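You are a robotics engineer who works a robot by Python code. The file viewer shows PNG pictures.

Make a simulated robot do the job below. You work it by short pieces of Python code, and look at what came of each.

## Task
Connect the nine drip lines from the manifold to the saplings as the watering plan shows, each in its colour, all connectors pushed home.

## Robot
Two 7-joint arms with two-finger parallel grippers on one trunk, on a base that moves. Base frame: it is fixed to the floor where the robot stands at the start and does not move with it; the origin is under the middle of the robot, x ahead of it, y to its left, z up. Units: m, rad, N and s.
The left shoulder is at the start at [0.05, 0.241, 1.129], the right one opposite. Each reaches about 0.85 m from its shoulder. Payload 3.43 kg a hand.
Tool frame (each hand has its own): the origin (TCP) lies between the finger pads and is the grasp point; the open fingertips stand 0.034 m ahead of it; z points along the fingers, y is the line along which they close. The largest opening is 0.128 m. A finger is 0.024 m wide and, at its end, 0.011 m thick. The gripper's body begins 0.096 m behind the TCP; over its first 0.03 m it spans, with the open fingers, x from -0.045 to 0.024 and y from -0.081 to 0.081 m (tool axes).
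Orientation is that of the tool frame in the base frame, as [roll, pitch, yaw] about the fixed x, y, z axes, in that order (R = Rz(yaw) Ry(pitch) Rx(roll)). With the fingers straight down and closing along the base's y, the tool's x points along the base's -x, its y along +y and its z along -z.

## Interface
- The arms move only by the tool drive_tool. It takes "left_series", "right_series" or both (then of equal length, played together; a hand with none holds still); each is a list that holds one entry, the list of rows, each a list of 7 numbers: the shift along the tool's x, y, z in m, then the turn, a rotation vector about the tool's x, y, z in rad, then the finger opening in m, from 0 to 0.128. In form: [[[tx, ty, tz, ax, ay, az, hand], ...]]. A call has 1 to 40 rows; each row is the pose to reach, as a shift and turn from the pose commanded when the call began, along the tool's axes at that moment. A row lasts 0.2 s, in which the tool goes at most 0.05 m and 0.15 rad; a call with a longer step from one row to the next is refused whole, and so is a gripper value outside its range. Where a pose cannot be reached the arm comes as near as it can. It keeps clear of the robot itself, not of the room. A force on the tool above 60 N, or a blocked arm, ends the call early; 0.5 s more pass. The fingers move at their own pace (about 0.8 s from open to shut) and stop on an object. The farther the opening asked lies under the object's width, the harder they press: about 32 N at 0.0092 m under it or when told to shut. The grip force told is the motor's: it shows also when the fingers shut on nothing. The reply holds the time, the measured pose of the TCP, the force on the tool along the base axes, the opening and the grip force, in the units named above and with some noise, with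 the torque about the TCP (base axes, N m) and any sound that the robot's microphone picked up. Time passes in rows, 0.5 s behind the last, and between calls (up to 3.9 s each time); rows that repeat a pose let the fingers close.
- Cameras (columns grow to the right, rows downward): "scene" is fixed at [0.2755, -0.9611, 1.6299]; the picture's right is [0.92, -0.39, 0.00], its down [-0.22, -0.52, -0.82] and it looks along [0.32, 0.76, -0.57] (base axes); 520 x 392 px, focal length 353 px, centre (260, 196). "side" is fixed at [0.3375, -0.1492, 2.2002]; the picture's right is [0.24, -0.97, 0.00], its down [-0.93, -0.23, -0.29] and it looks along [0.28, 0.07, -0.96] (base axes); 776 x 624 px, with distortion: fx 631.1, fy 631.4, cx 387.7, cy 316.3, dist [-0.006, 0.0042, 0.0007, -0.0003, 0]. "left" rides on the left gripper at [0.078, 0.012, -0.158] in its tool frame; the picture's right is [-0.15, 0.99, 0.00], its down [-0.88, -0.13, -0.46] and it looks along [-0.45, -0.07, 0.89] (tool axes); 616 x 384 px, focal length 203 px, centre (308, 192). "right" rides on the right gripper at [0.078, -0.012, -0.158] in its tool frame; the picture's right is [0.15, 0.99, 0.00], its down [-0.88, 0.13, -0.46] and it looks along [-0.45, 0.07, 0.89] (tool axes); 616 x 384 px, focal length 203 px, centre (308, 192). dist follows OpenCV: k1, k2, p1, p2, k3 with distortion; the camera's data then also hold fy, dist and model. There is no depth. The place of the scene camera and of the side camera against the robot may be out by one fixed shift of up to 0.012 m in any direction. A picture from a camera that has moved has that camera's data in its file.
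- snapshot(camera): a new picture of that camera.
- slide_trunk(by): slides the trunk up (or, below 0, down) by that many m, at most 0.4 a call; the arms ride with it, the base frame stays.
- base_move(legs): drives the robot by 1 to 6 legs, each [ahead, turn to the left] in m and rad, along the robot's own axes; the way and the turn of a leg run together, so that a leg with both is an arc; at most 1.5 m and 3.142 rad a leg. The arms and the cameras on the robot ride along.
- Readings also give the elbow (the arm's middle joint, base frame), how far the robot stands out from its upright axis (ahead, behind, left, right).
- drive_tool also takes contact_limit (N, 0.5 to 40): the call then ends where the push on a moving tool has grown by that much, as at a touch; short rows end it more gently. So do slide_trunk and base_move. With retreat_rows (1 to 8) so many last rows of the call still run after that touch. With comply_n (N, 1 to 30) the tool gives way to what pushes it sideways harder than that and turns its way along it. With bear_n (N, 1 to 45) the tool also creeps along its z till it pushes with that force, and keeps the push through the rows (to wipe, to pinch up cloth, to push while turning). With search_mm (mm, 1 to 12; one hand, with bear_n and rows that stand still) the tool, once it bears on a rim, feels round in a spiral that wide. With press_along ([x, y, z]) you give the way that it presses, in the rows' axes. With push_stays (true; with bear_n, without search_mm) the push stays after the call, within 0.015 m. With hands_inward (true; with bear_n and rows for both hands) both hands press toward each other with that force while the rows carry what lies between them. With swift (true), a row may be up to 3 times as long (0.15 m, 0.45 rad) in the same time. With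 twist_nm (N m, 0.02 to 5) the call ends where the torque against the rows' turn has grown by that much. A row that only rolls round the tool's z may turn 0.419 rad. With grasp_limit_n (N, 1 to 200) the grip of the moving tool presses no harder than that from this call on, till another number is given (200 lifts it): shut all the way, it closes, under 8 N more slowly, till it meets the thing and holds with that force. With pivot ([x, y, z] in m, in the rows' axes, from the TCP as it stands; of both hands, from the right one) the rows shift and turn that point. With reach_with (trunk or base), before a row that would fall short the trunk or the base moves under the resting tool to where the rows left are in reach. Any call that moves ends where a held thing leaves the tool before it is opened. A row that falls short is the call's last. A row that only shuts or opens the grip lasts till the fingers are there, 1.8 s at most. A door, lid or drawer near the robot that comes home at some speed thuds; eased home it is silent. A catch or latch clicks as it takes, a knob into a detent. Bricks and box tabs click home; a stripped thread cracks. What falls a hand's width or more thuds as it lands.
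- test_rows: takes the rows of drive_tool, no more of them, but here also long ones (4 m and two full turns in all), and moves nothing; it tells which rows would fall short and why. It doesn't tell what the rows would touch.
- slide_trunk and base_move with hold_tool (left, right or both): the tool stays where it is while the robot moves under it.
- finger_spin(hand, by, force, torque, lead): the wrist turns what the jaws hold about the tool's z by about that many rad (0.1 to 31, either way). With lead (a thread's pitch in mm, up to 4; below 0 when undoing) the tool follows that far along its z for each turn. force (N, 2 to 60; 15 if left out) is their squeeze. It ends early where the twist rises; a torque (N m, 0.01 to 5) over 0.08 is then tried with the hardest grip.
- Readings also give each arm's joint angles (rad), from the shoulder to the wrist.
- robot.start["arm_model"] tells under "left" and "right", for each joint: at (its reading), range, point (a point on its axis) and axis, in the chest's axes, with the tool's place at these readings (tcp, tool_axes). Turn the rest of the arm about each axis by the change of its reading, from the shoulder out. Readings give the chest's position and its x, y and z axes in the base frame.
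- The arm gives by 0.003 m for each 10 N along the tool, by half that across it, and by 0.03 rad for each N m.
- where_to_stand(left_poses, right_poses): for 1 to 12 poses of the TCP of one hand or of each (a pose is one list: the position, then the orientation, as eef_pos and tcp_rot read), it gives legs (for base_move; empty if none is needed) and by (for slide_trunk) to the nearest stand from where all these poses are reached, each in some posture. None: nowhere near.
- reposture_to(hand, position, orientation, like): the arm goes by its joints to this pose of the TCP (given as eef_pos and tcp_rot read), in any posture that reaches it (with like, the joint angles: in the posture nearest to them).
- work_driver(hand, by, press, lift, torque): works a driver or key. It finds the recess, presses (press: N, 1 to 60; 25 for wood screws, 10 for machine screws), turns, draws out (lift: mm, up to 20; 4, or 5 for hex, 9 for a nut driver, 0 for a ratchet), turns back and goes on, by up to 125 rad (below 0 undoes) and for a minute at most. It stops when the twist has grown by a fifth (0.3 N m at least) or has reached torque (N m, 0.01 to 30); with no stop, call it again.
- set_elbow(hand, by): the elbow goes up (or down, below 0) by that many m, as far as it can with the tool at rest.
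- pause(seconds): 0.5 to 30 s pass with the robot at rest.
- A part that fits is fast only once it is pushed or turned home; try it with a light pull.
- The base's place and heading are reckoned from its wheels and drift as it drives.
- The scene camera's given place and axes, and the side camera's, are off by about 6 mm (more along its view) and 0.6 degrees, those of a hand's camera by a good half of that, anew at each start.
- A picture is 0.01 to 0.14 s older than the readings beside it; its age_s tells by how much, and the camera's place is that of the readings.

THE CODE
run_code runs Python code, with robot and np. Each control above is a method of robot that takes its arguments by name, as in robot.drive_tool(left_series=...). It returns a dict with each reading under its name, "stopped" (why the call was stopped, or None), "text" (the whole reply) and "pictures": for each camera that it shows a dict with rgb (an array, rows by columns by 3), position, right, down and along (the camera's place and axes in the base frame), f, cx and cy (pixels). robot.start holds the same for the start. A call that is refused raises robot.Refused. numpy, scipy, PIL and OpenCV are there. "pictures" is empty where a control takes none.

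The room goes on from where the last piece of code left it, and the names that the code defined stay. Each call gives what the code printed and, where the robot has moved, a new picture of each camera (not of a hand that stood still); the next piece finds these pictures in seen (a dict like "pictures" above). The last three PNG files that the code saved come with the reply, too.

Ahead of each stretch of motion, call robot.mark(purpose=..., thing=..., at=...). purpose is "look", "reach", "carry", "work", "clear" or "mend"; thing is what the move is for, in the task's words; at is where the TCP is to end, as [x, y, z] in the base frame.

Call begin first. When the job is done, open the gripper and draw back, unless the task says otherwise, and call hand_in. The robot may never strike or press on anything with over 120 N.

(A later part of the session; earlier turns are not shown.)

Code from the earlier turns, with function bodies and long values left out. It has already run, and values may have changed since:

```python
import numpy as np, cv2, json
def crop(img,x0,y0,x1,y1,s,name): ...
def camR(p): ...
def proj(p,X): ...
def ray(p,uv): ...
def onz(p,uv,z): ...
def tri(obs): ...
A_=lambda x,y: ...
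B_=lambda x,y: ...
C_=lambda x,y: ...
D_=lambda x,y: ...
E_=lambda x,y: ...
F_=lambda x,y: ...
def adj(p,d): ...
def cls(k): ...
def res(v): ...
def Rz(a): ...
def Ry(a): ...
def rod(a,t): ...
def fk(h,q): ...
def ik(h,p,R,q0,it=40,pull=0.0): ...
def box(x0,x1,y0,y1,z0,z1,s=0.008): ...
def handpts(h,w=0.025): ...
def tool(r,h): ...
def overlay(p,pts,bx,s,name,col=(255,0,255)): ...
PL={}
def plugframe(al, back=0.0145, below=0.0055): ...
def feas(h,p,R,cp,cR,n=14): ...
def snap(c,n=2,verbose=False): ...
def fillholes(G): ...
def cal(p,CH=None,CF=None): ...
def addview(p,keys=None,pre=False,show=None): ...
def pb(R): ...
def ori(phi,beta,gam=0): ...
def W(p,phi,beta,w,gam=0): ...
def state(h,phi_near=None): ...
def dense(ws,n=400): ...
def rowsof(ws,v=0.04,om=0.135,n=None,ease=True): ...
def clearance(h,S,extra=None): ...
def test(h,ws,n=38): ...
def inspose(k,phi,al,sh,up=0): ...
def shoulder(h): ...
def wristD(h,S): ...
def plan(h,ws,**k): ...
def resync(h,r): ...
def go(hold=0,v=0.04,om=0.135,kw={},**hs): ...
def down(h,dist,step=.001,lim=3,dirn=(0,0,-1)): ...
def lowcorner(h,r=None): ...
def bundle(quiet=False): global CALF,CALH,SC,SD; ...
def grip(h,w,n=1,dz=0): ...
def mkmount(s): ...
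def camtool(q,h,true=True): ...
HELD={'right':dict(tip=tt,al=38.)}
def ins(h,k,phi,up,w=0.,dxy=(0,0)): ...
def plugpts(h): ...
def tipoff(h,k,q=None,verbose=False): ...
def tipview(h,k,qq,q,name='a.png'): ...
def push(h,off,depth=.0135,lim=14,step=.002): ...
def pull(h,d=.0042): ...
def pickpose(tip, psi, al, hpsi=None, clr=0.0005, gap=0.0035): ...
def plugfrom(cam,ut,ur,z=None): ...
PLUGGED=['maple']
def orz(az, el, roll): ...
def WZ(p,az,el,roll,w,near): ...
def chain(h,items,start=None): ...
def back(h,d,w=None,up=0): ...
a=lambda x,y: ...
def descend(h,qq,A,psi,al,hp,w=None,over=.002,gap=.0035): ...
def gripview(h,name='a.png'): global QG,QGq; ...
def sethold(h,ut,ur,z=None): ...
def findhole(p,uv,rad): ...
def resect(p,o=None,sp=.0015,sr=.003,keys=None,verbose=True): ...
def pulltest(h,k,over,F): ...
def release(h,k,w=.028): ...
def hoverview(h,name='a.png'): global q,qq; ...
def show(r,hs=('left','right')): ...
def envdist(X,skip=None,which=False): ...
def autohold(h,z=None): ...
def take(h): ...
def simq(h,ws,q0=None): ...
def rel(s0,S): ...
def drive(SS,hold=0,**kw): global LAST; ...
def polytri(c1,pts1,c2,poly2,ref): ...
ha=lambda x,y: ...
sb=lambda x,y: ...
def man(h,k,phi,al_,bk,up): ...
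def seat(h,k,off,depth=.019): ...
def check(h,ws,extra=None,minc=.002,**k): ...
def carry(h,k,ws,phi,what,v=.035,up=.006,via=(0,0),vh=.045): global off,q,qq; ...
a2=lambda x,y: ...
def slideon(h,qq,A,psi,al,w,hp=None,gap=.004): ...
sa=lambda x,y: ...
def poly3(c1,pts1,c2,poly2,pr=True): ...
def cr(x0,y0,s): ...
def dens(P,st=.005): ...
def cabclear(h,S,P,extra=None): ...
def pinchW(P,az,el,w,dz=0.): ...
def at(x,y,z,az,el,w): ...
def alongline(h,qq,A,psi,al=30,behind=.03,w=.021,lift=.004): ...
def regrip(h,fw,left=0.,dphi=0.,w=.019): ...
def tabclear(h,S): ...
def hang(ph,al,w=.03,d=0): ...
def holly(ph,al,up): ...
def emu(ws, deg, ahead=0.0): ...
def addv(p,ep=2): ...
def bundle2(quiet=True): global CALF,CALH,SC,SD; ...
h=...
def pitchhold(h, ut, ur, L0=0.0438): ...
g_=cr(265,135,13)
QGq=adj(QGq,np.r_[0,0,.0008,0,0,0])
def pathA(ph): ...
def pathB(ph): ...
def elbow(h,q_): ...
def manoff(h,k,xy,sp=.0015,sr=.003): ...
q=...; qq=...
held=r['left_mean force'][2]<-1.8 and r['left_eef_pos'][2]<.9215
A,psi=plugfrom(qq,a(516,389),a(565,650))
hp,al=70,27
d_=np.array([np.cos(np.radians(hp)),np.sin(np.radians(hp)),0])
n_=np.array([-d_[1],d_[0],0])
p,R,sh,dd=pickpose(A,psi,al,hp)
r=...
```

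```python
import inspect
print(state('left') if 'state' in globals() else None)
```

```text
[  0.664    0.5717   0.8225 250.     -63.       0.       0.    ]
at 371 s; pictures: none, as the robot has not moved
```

```python
h='left'
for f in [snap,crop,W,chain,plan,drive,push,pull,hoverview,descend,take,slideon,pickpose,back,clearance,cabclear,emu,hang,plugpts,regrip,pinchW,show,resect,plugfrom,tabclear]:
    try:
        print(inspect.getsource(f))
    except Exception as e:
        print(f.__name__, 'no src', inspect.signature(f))
print(HELD, PLUGGED)
from PIL import Image
s=robot.snapshot(camera='side')['pictures']['side']; Image.fromarray(s['rgb']).resize((1552,1248),Image.LANCZOS).save('s1.png')
s=robot.snapshot(camera='scene')['pictures']['scene']; Image.fromarray(s['rgb']).resize((1560,1176),Image.LANCZOS).save('s2.png')
s=robot.snapshot(camera='left')['pictures']['left']; Image.fromarray(s['rgb']).resize((1540,960),Image.LANCZOS).save('s3.png')
```

```text
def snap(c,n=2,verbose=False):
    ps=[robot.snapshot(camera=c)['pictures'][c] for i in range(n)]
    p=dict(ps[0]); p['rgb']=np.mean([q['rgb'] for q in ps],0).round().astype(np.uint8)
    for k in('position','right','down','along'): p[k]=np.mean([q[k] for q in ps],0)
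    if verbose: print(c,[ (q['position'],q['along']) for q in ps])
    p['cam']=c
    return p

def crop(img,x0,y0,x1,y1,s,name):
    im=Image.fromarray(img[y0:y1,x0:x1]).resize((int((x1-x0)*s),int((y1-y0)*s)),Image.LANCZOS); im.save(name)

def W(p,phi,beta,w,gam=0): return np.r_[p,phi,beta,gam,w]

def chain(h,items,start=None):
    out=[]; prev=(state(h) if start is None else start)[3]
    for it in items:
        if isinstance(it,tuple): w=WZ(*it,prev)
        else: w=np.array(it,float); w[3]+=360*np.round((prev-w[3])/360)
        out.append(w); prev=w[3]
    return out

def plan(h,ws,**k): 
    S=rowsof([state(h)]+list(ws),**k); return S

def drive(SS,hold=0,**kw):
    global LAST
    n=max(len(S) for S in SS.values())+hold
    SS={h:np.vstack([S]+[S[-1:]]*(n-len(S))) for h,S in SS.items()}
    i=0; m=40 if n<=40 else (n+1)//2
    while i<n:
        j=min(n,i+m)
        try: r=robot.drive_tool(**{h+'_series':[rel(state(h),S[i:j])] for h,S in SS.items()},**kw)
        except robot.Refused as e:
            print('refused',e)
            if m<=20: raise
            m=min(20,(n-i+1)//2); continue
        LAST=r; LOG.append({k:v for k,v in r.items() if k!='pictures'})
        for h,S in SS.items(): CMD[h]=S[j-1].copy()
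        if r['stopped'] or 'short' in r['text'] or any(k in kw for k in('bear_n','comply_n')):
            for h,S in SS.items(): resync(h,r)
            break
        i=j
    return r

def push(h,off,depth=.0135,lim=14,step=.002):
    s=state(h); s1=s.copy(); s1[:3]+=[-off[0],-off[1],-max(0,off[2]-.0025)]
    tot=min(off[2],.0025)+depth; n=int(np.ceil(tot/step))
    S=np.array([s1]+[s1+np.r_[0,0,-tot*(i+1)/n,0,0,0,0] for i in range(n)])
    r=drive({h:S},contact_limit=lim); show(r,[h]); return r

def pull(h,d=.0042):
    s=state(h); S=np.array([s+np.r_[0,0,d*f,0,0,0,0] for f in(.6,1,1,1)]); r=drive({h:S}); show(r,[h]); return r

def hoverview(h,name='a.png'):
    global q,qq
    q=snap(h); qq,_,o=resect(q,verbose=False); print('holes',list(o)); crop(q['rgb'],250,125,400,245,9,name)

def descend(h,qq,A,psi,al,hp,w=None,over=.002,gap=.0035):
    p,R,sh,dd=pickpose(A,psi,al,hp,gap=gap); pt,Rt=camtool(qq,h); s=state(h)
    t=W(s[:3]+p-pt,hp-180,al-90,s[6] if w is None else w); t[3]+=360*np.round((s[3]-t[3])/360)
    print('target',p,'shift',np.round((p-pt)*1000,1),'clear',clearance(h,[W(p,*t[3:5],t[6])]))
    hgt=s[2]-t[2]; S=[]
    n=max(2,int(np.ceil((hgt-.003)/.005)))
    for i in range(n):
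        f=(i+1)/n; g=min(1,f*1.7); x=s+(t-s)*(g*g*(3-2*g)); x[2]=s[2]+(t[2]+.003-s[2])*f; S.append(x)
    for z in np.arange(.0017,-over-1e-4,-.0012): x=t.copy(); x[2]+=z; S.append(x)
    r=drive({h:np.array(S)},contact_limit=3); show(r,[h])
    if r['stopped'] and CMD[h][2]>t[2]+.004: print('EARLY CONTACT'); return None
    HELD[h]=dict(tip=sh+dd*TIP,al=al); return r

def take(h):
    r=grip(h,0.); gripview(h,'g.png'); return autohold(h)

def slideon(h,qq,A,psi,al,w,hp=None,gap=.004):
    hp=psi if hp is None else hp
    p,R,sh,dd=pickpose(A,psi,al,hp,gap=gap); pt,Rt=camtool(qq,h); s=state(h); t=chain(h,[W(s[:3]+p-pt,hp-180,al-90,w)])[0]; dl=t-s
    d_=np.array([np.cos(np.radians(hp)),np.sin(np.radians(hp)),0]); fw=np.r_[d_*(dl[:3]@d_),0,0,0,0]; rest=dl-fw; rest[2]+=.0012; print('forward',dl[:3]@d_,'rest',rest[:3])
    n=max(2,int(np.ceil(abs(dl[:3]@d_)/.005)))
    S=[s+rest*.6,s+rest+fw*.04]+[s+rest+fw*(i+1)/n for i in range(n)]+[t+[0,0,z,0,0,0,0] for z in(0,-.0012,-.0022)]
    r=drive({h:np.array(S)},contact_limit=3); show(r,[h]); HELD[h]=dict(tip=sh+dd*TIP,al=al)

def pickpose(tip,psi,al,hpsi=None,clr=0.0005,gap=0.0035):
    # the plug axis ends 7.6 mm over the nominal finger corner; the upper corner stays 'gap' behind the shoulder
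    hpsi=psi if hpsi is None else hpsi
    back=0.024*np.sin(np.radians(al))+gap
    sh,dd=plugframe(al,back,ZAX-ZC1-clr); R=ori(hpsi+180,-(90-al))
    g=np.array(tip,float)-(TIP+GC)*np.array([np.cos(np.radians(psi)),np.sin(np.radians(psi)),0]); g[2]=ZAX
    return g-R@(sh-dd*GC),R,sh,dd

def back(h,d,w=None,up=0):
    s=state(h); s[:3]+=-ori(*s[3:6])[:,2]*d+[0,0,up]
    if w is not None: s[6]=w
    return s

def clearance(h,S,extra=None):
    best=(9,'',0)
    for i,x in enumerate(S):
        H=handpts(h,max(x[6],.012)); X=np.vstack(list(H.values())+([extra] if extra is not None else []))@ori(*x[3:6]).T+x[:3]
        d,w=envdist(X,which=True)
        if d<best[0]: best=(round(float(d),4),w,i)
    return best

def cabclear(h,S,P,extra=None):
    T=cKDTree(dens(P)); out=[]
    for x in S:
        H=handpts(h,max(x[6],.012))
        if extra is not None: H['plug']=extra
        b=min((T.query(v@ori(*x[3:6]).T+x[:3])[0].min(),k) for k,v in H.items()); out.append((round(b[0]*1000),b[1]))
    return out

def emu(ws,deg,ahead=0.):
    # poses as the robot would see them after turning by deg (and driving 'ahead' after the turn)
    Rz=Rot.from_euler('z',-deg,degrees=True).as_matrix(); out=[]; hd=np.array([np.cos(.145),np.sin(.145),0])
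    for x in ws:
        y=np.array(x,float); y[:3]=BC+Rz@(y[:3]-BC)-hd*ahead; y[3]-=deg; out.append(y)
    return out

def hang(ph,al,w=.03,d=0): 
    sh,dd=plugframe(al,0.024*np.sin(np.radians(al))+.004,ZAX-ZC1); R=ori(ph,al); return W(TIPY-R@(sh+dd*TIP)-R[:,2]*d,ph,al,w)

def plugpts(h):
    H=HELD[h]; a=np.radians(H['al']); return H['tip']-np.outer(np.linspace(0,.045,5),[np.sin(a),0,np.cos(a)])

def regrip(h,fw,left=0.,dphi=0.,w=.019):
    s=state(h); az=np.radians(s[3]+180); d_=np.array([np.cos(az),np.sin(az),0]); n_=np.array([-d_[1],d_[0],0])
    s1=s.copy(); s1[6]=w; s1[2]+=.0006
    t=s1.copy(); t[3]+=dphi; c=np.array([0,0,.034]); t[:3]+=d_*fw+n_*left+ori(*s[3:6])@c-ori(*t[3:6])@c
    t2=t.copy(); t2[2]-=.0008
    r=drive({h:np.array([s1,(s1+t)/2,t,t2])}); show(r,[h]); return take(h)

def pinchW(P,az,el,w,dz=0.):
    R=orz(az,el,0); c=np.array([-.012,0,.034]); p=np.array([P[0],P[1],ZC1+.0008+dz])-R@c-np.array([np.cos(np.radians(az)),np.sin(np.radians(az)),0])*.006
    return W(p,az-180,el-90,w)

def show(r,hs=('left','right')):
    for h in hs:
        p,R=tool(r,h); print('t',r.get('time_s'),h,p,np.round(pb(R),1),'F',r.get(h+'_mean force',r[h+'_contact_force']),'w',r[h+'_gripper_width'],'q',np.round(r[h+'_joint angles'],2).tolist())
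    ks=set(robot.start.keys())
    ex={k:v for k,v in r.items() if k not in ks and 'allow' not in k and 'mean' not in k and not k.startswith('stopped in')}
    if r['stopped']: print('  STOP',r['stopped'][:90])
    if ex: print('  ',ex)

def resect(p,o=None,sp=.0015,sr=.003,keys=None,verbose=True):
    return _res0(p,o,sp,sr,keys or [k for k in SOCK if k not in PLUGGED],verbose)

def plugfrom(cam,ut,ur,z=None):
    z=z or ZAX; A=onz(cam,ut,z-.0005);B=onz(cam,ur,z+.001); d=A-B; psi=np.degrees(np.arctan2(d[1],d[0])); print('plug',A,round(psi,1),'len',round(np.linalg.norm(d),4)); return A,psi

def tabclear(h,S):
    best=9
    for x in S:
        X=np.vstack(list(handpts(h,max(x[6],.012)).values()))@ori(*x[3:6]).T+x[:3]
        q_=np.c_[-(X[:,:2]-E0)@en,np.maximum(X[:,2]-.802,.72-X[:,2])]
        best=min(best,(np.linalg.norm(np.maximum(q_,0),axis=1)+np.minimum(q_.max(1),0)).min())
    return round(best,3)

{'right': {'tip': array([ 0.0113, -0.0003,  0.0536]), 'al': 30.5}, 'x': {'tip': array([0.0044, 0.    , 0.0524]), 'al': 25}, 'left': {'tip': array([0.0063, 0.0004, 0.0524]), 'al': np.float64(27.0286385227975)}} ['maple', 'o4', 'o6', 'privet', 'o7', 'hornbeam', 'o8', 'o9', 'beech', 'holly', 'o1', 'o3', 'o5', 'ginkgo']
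at 371 s; pictures: s1.png, s2.png, s3.png
```

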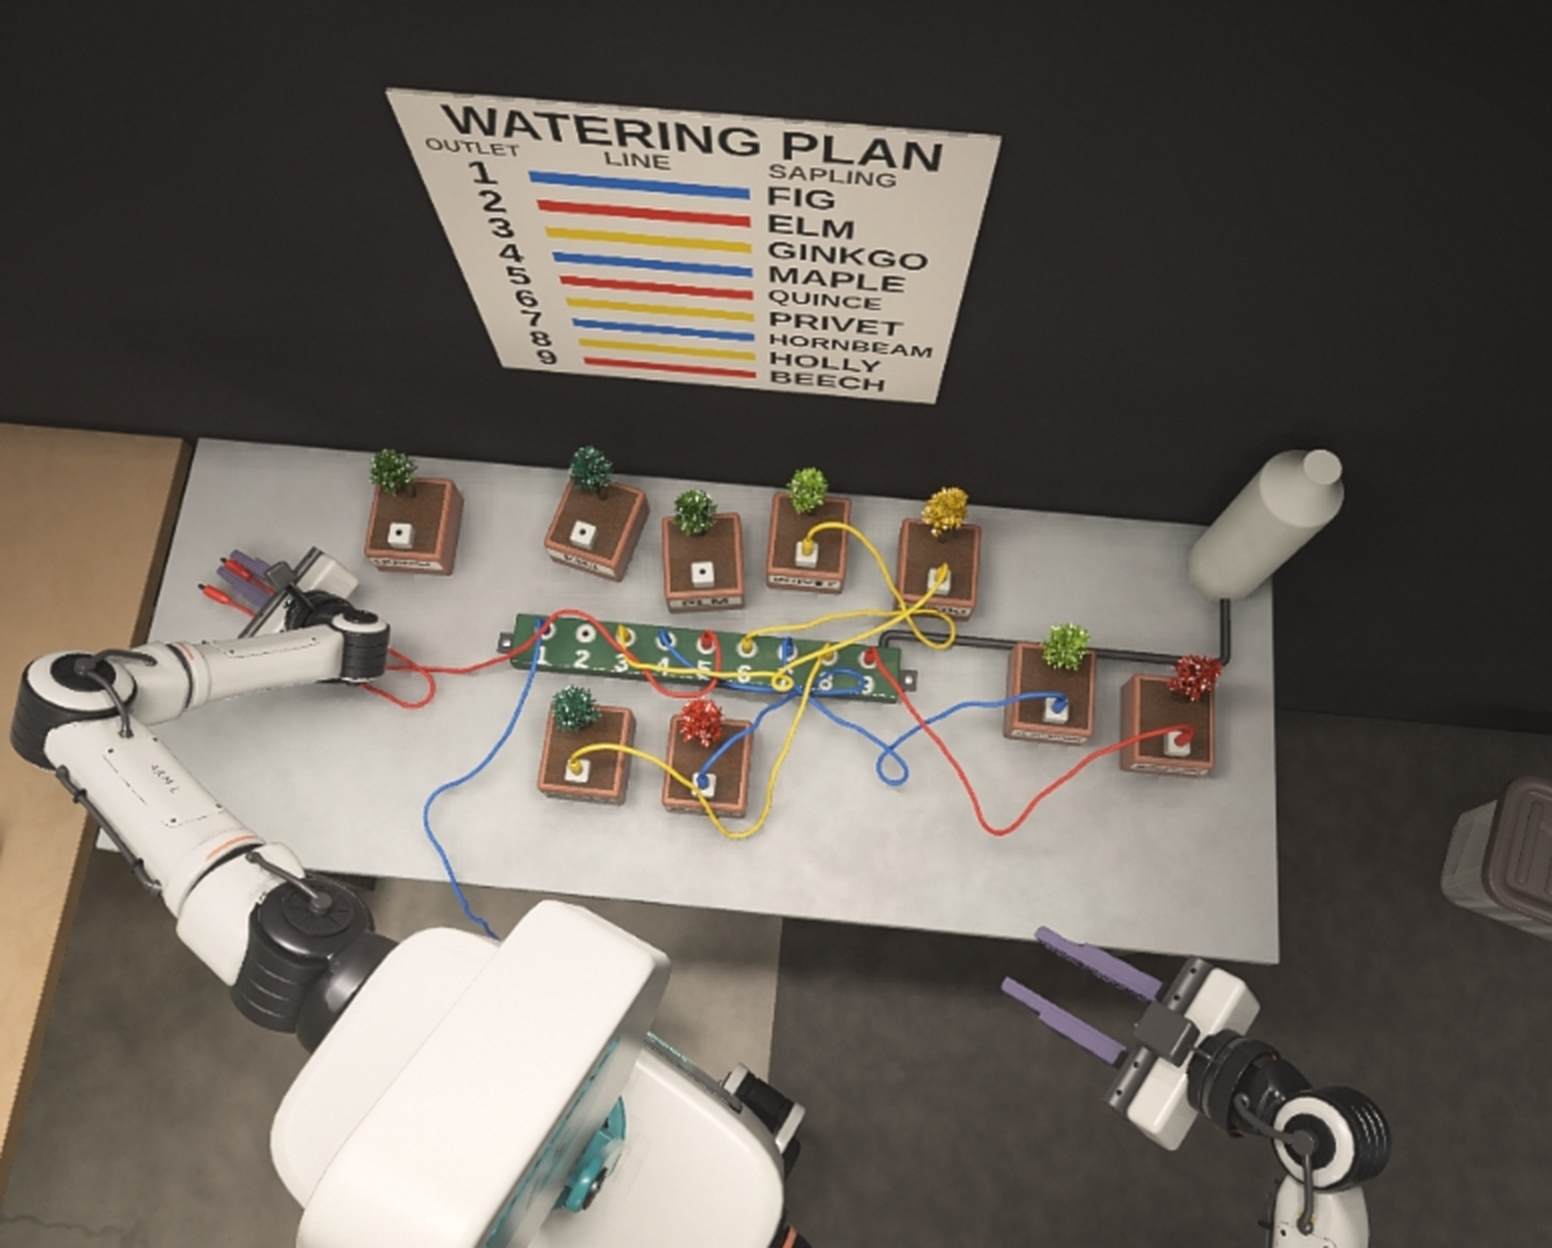

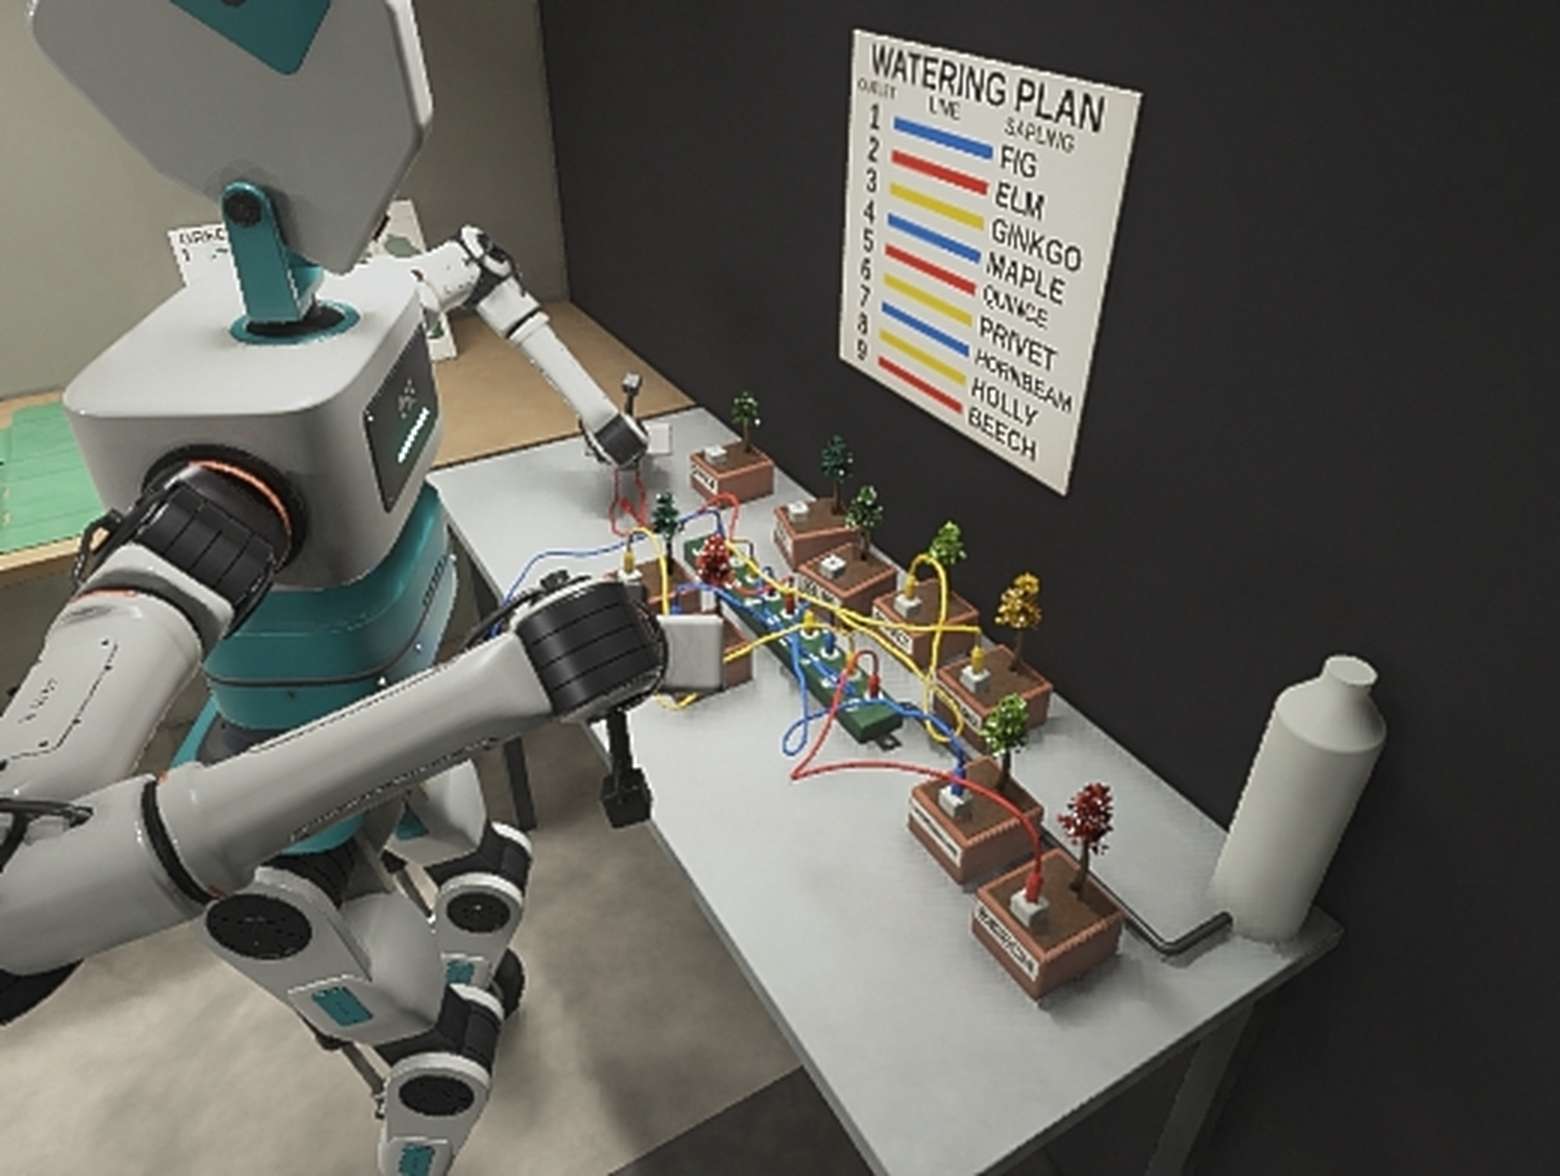

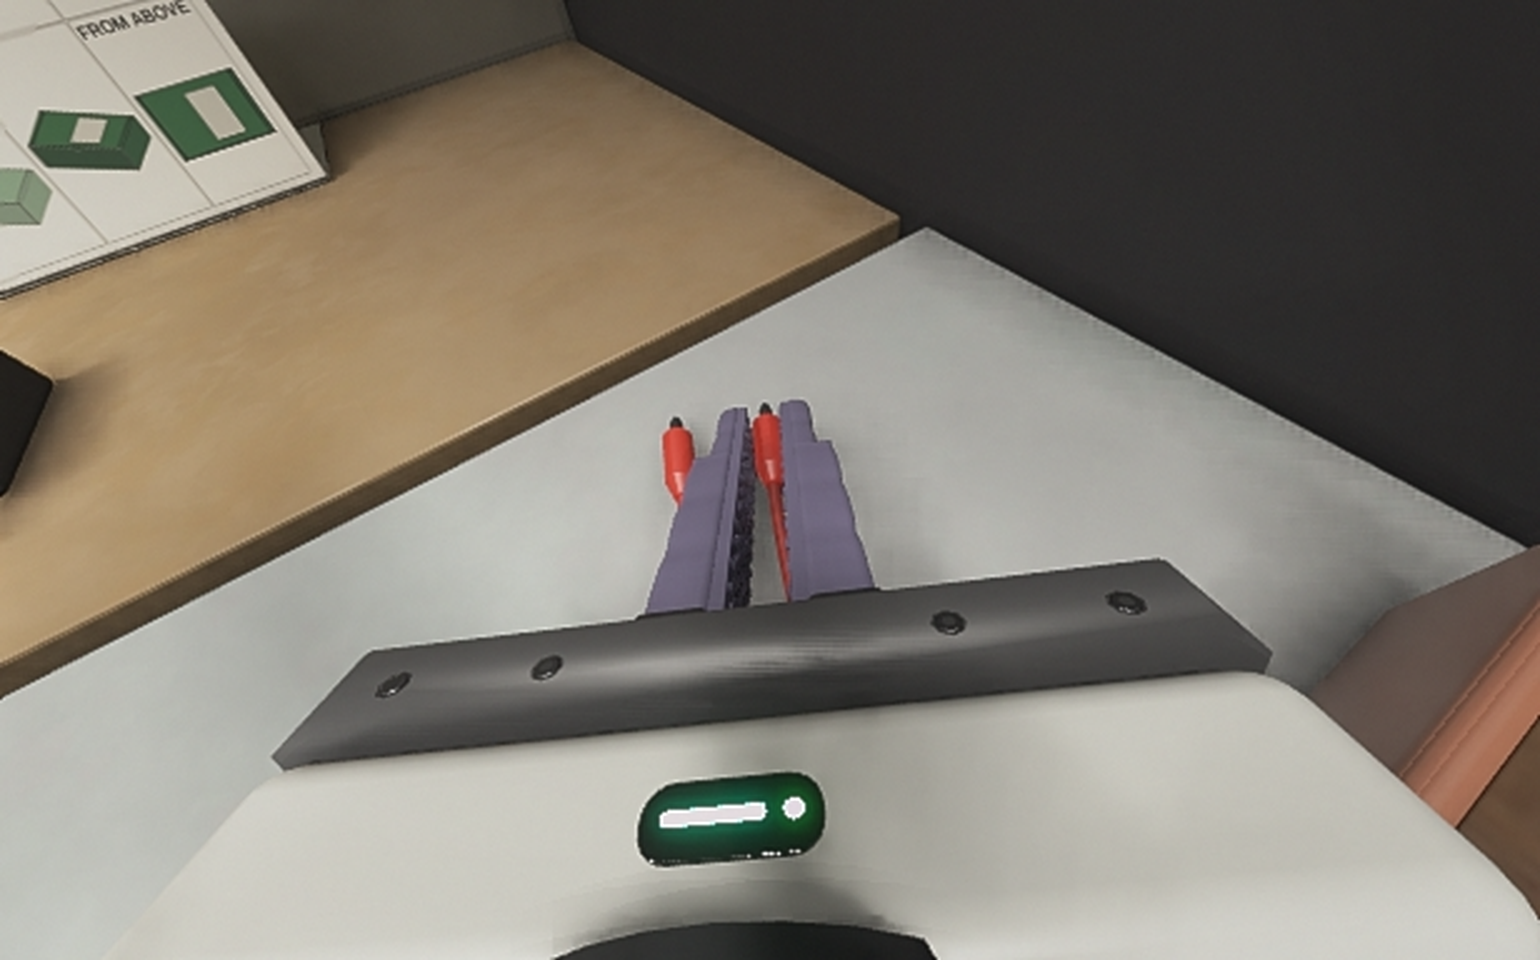

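```python
QG0=QGq
QGq=adj(QG0,np.r_[0,0,.0008,0,0,0]); pitchhold(h,g_(532,340),g_(582,763))
print(HELD['left'])
for ph in(-100,-108,-115):
    SKIP='o2'
    ws=chain(h,[W([.66,.555,.865],-110,-48,0),W([.66,.45,.96],-108,-15,0),W([.69,.30,1.0],ph,14,0),man(h,'o2',ph,0,24,62),man(h,'o2',ph,0,18,36),man(h,'o2',ph,0,6,20),man(h,'o2',ph,0,1.5,7)])
    print(ph,np.round(ws[3],3)); check(h,ws,extra=plugpts(h))
    S=plan(h,ws); print([ (i,)+clearance(h,[x],plugpts(h))[:2] for i,x in enumerate(S)][::2])
SKIP=None
s=snap('side',3); crop(s['rgb'],160,250,400,380,6,'s1.png')
s2=snap('scene',3); crop(s2['rgb'],190,135,310,225,10,'s2.png')
```

```text
pitch -1.75 al 28.8 tip [0.0067 0.0003 0.0526] yaw -1.3 gap 0.0038
{'tip': array([0.0067, 0.0003, 0.0526]), 'al': np.float64(28.7786385227975)}
-100 [  0.715   0.191   0.942 260.     28.779   0.      0.   ]
left rows 18 wristD [0.379, 0.45] clear (0.0092, 'plug_o1', 16) | every row is in reach
[(0, 0.0255, 'p_quince'), (2, 0.0575, 'p_quince'), (4, 0.077, 'c_quince'), (6, 0.0679, 'p_quince'), (8, 0.073, 's_quince'), (10, 0.0898, 'c_quince'), (12, 0.0707, 'plug_o1'), (14, 0.0467, 'plug_o1'), (16, 0.0152, 'plug_o1')]
-108 [  0.718   0.19    0.942 252.     28.779   0.      0.   ]
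left rows 18 wristD [0.379, 0.466] clear (0.0073, 'plug_o1', 16) | every row is in reach
[(0, 0.0255, 'p_quince'), (2, 0.0574, 'p_quince'), (4, 0.0765, 'c_quince'), (6, 0.0679, 'p_quince'), (8, 0.0726, 's_quince'), (10, 0.092, 'c_quince'), (12, 0.0701, 'plug_o1'), (14, 0.0466, 'plug_o1'), (16, 0.0139, 'plug_o1')]
-115 [  0.72    0.189   0.942 245.     28.779   0.      0.   ]
left rows 18 wristD [0.379, 0.48] clear (0.0055, 'plug_o1', 16) | every row is in reach
[(0, 0.0255, 'p_quince'), (2, 0.0577, 'p_quince'), (4, 0.0766, 'c_quince'), (6, 0.068, 'p_quince'), (8, 0.0725, 's_quince'), (10, 0.0862, 'wall'), (12, 0.0616, 'wall'), (14, 0.0441, 'wall'), (16, 0.014, 'plug_o1')]
at 371 s; pictures: scene, side, s1.png, s2.png
```

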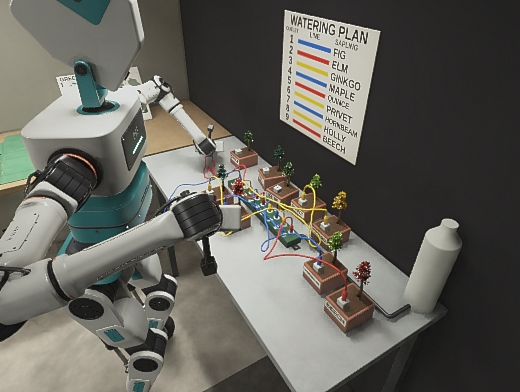

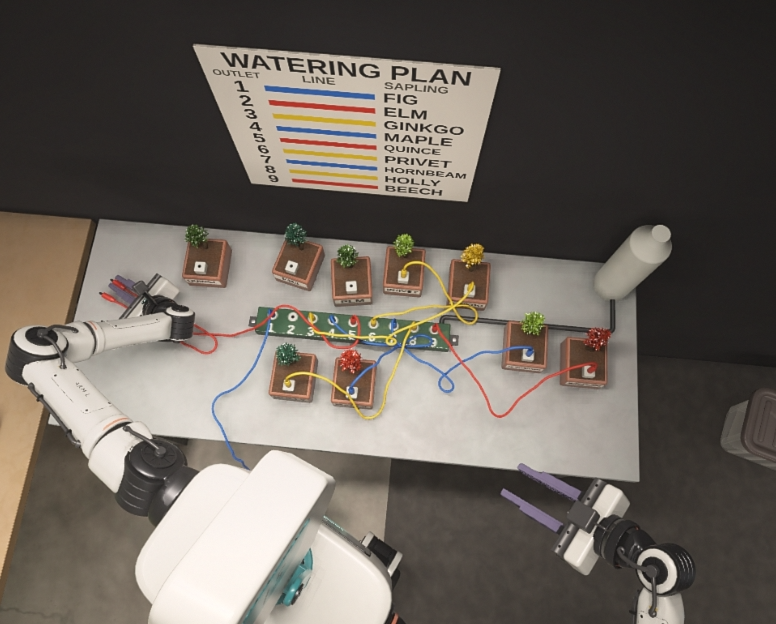

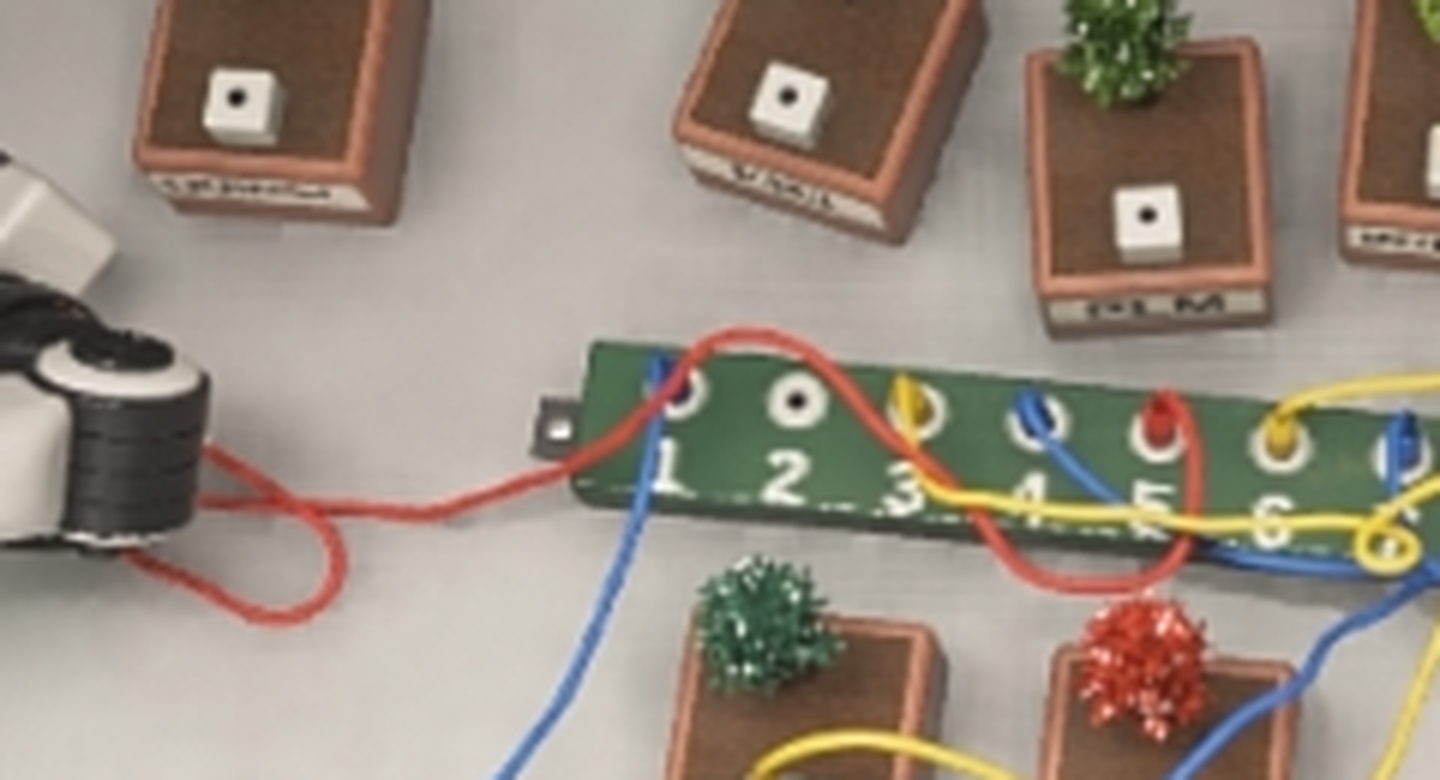

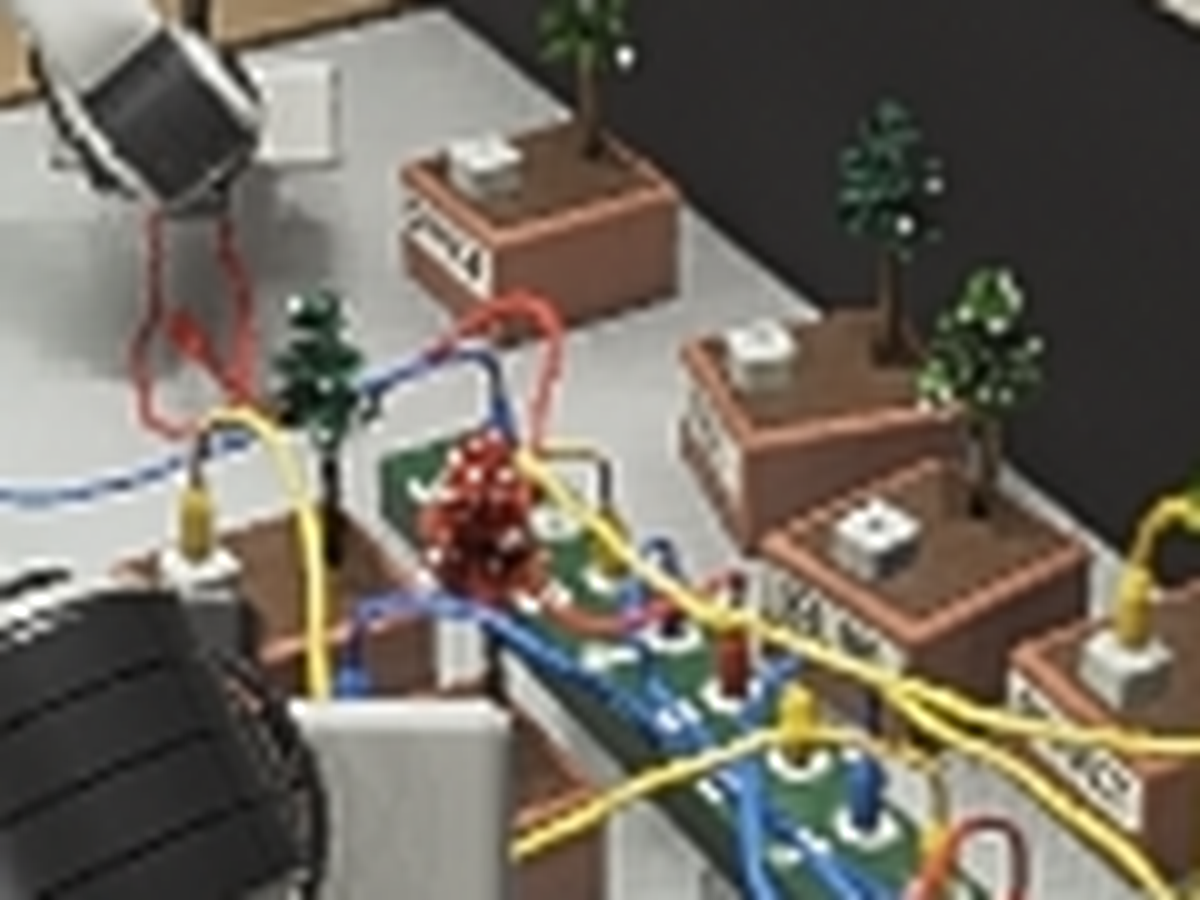

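```python
SKIP='o2'; ph=-103
ws=chain(h,[W([.66,.555,.865],-110,-48,0),W([.66,.45,.96],-108,-15,0),W([.70,.30,1.0],ph,14,0),man(h,'o2',ph,0,25,66),man(h,'o2',ph,0,19,36),man(h,'o2',ph,0,6,20),man(h,'o2',ph,0,1.,7)])
if check(h,ws,extra=plugpts(h)):
    robot.mark(purpose='carry',thing='red drip line connector to outlet 2',at=ins(h,'o2',ph,-.01)[:3].tolist())
    r=go(left=ws,v=.033); off,qq,q=tipoff(h,'o2'); tipview(h,'o2',qq,q)
    s=snap('side',3); crop(s['rgb'],70,210,400,440,4.5,'s1.png')
```

```text
left rows 18 wristD [0.379, 0.457] clear (0.0084, 'plug_o1', 16) | every row is in reach
t 375.8 left [0.6943 0.1858 0.8884] [-102.7   28.7   -0.4] F [-0.2, 0.0, 1.5] w 0.0116 q [0.98, 1.29, -1.19, 1.64, -1.26, 1.2, 1.9]
tip - hole [ 1.1 -2.3  9.6] holes seen ['fig', 'elm'] lean [-102.7   28.8   -0.3]
at 376 s; pictures: scene, left, side, a.png, s1.png
```

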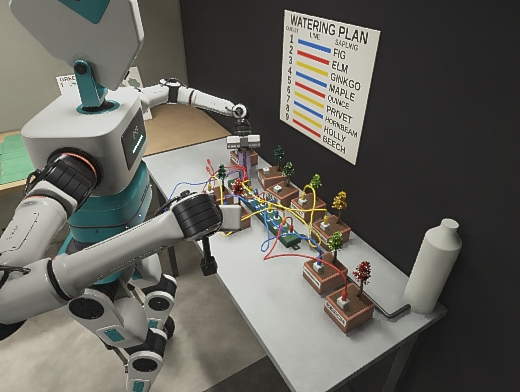

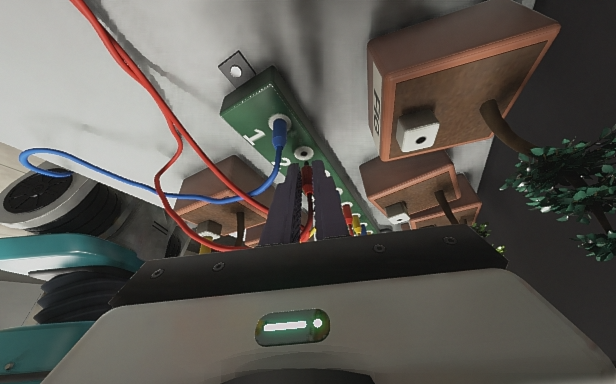

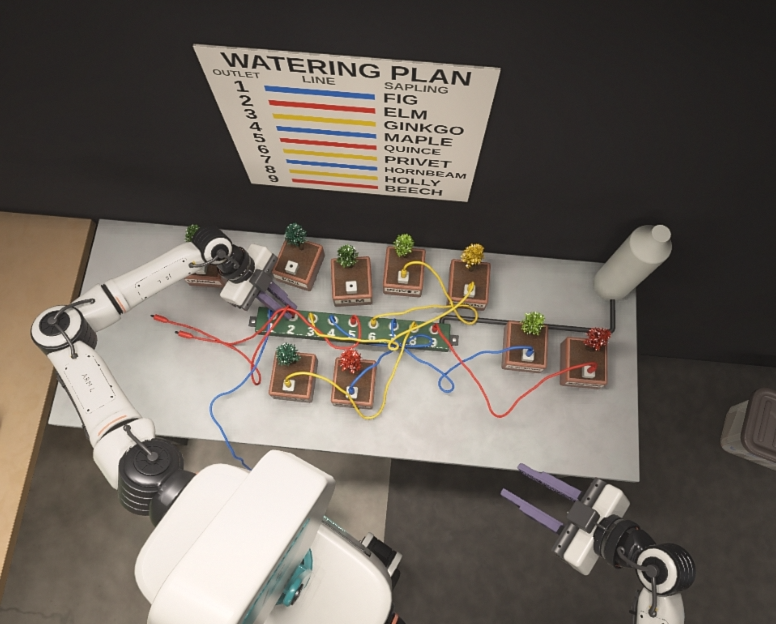

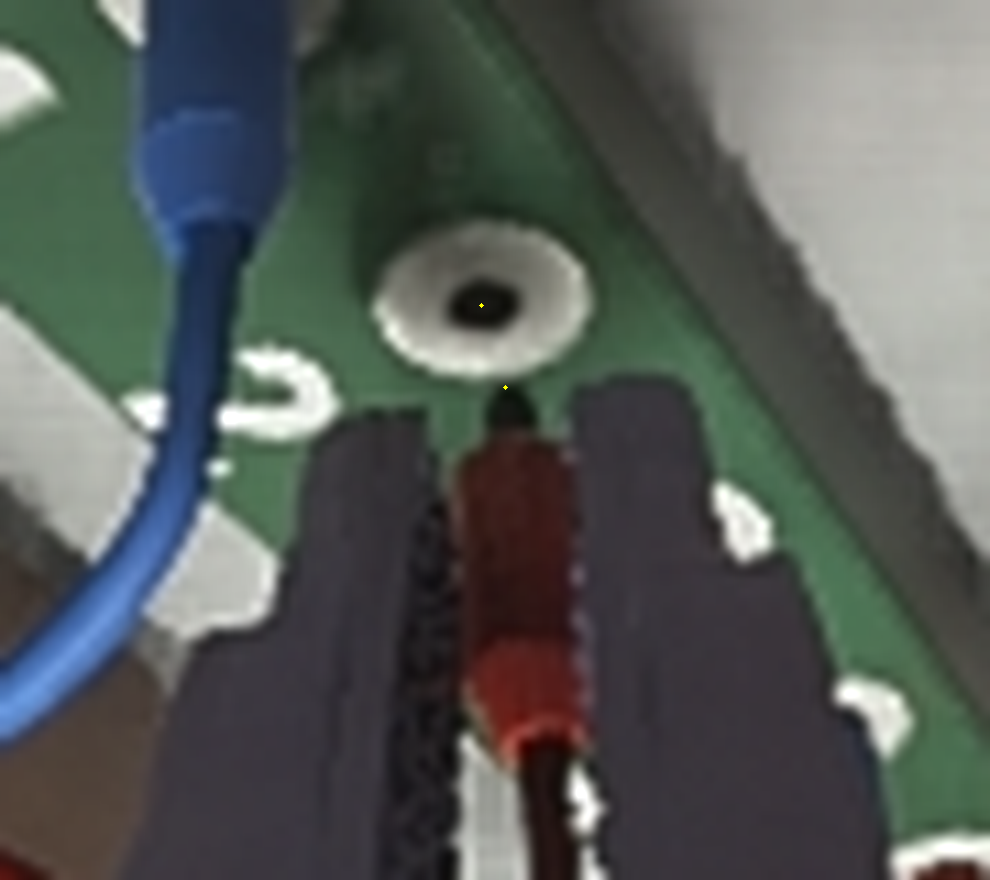

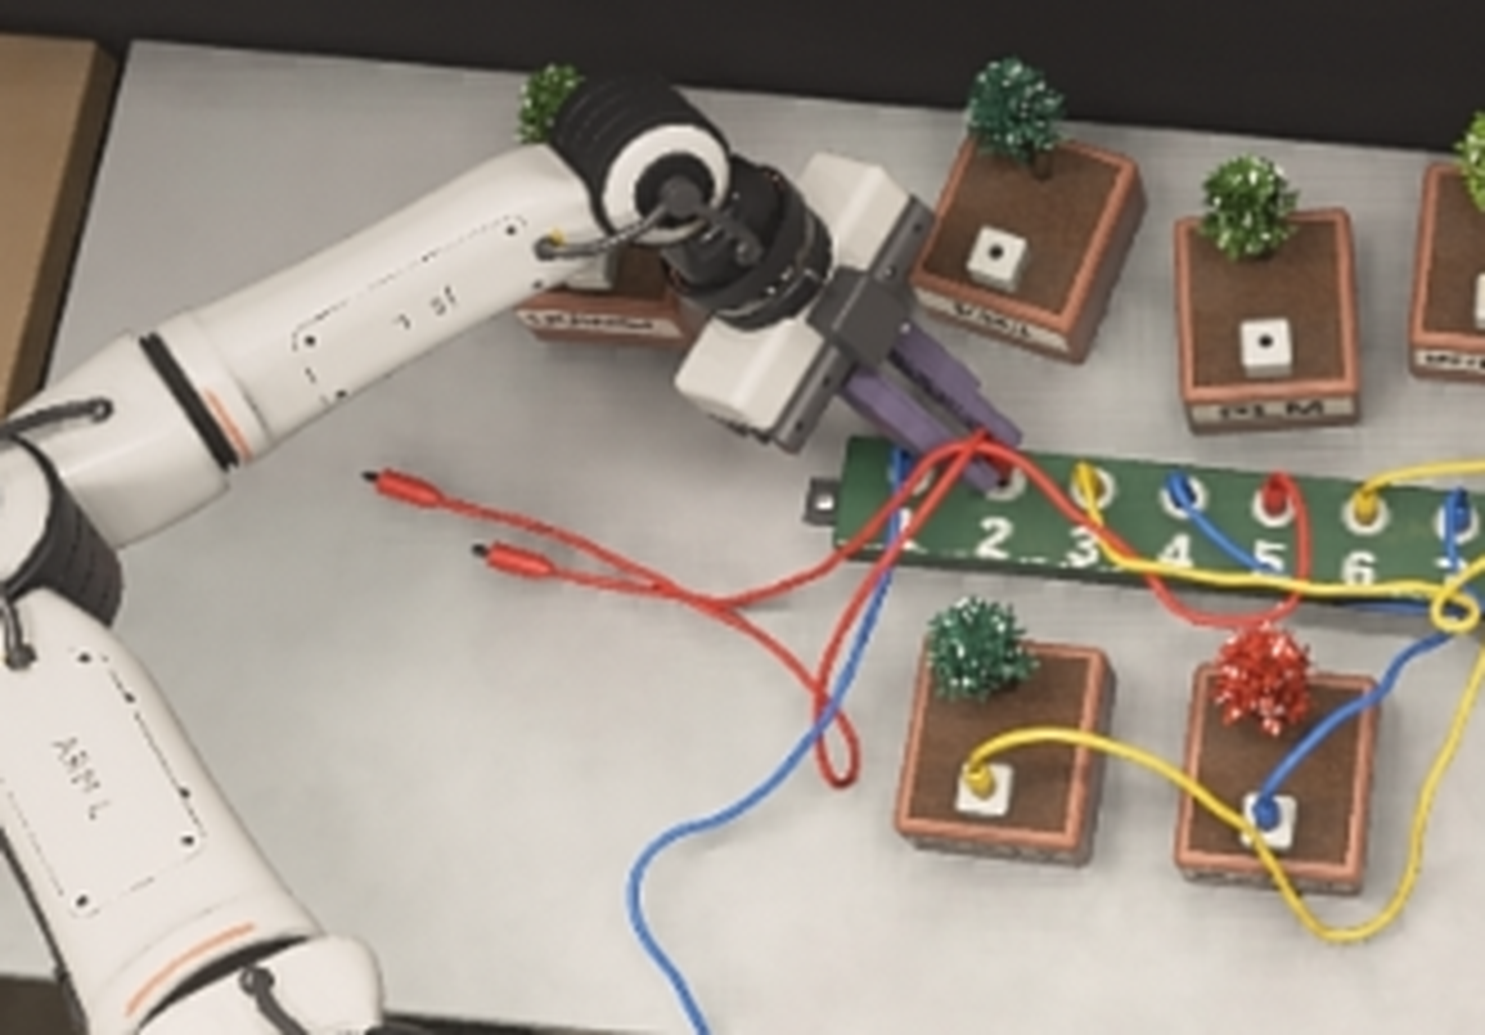

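```python
off=manoff(h,'o2',(484,305)); off[0]+=.0003
ok=seat(h,'o2',off)
```

```text
left before {'o2': (1.0, 0.0)} 
 d [-0.0009  0.0003 -0.0001  0.0003  0.0005 -0.0005] rms after 0.02
[ 0.8084 -2.3498  9.4054]
t 378.9 left [0.6942 0.1884 0.8672] [-102.7   28.9   -0.4] F [-2.2, 1.1, 15.3] w 0.0116 q [0.94, 1.27, -1.2, 1.6, -1.26, 1.16, 1.85]
   {'heard': 'snap'}
tip - hole [ -0.3   1.3 -10.9] holes seen ['fig'] lean [-102.7   28.9   -0.3]
t 379.8 left [0.6943 0.188  0.8673] [-102.5   28.4   -0.6] F [0.61, -1.11, -1.37] w 0.0116 q [0.94, 1.27, -1.2, 1.61, -1.27, 1.16, 1.87]
tip - hole [ -0.2   1.3 -11.2] holes seen ['fig'] lean [-102.6   28.4   -0.6]
t 380.7 left [0.6919 0.1871 0.8687] [-102.8   28.6   -0.3] F [1.99, -1.82, -5.06] w 0.0116 q [0.94, 1.28, -1.2, 1.62, -1.27, 1.16, 1.87]
tip - hole [  0.    0.7 -10.1] holes seen ['fig'] lean [-102.7   28.5   -0.3]
heard snap holds True
at 381 s; pictures: scene, left, side
```

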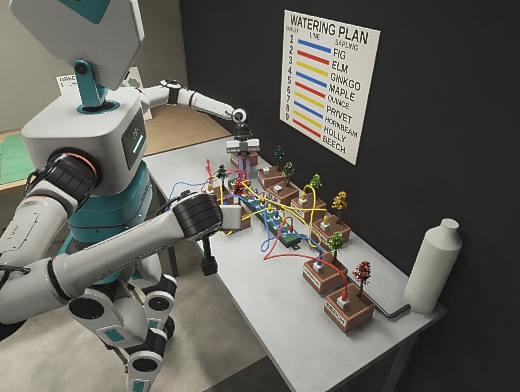

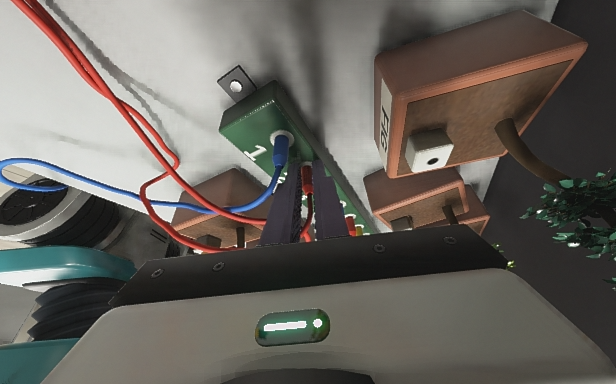

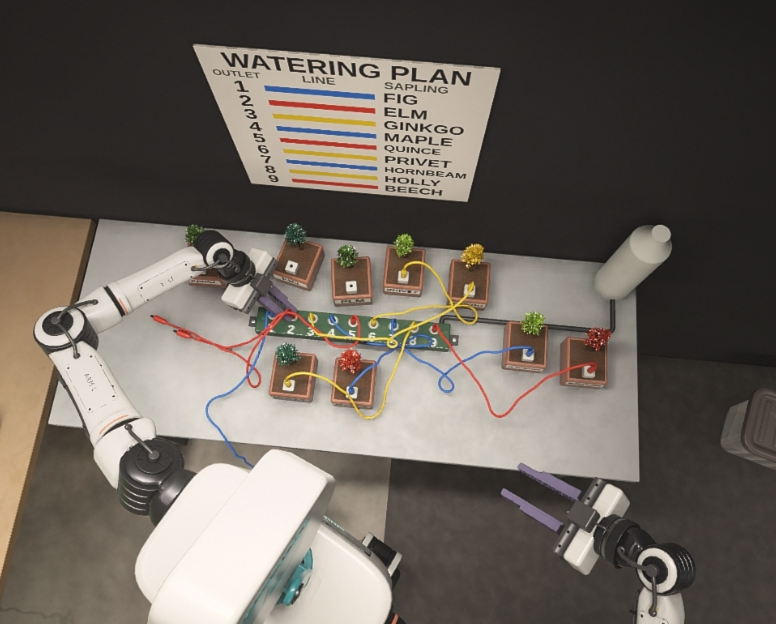

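```python
SKIP=None
s=snap('side',4); crop(s['rgb'],140,295,310,400,9,'s1.png')
s2=snap('scene',4); crop(s2['rgb'],170,140,270,215,12,'s2.png')
s3=snap('left',3); crop(s3['rgb'],0,0,330,270,4.5,'s3.png')
```

```text
at 381 s; pictures: s1.png, s2.png, s3.png
```

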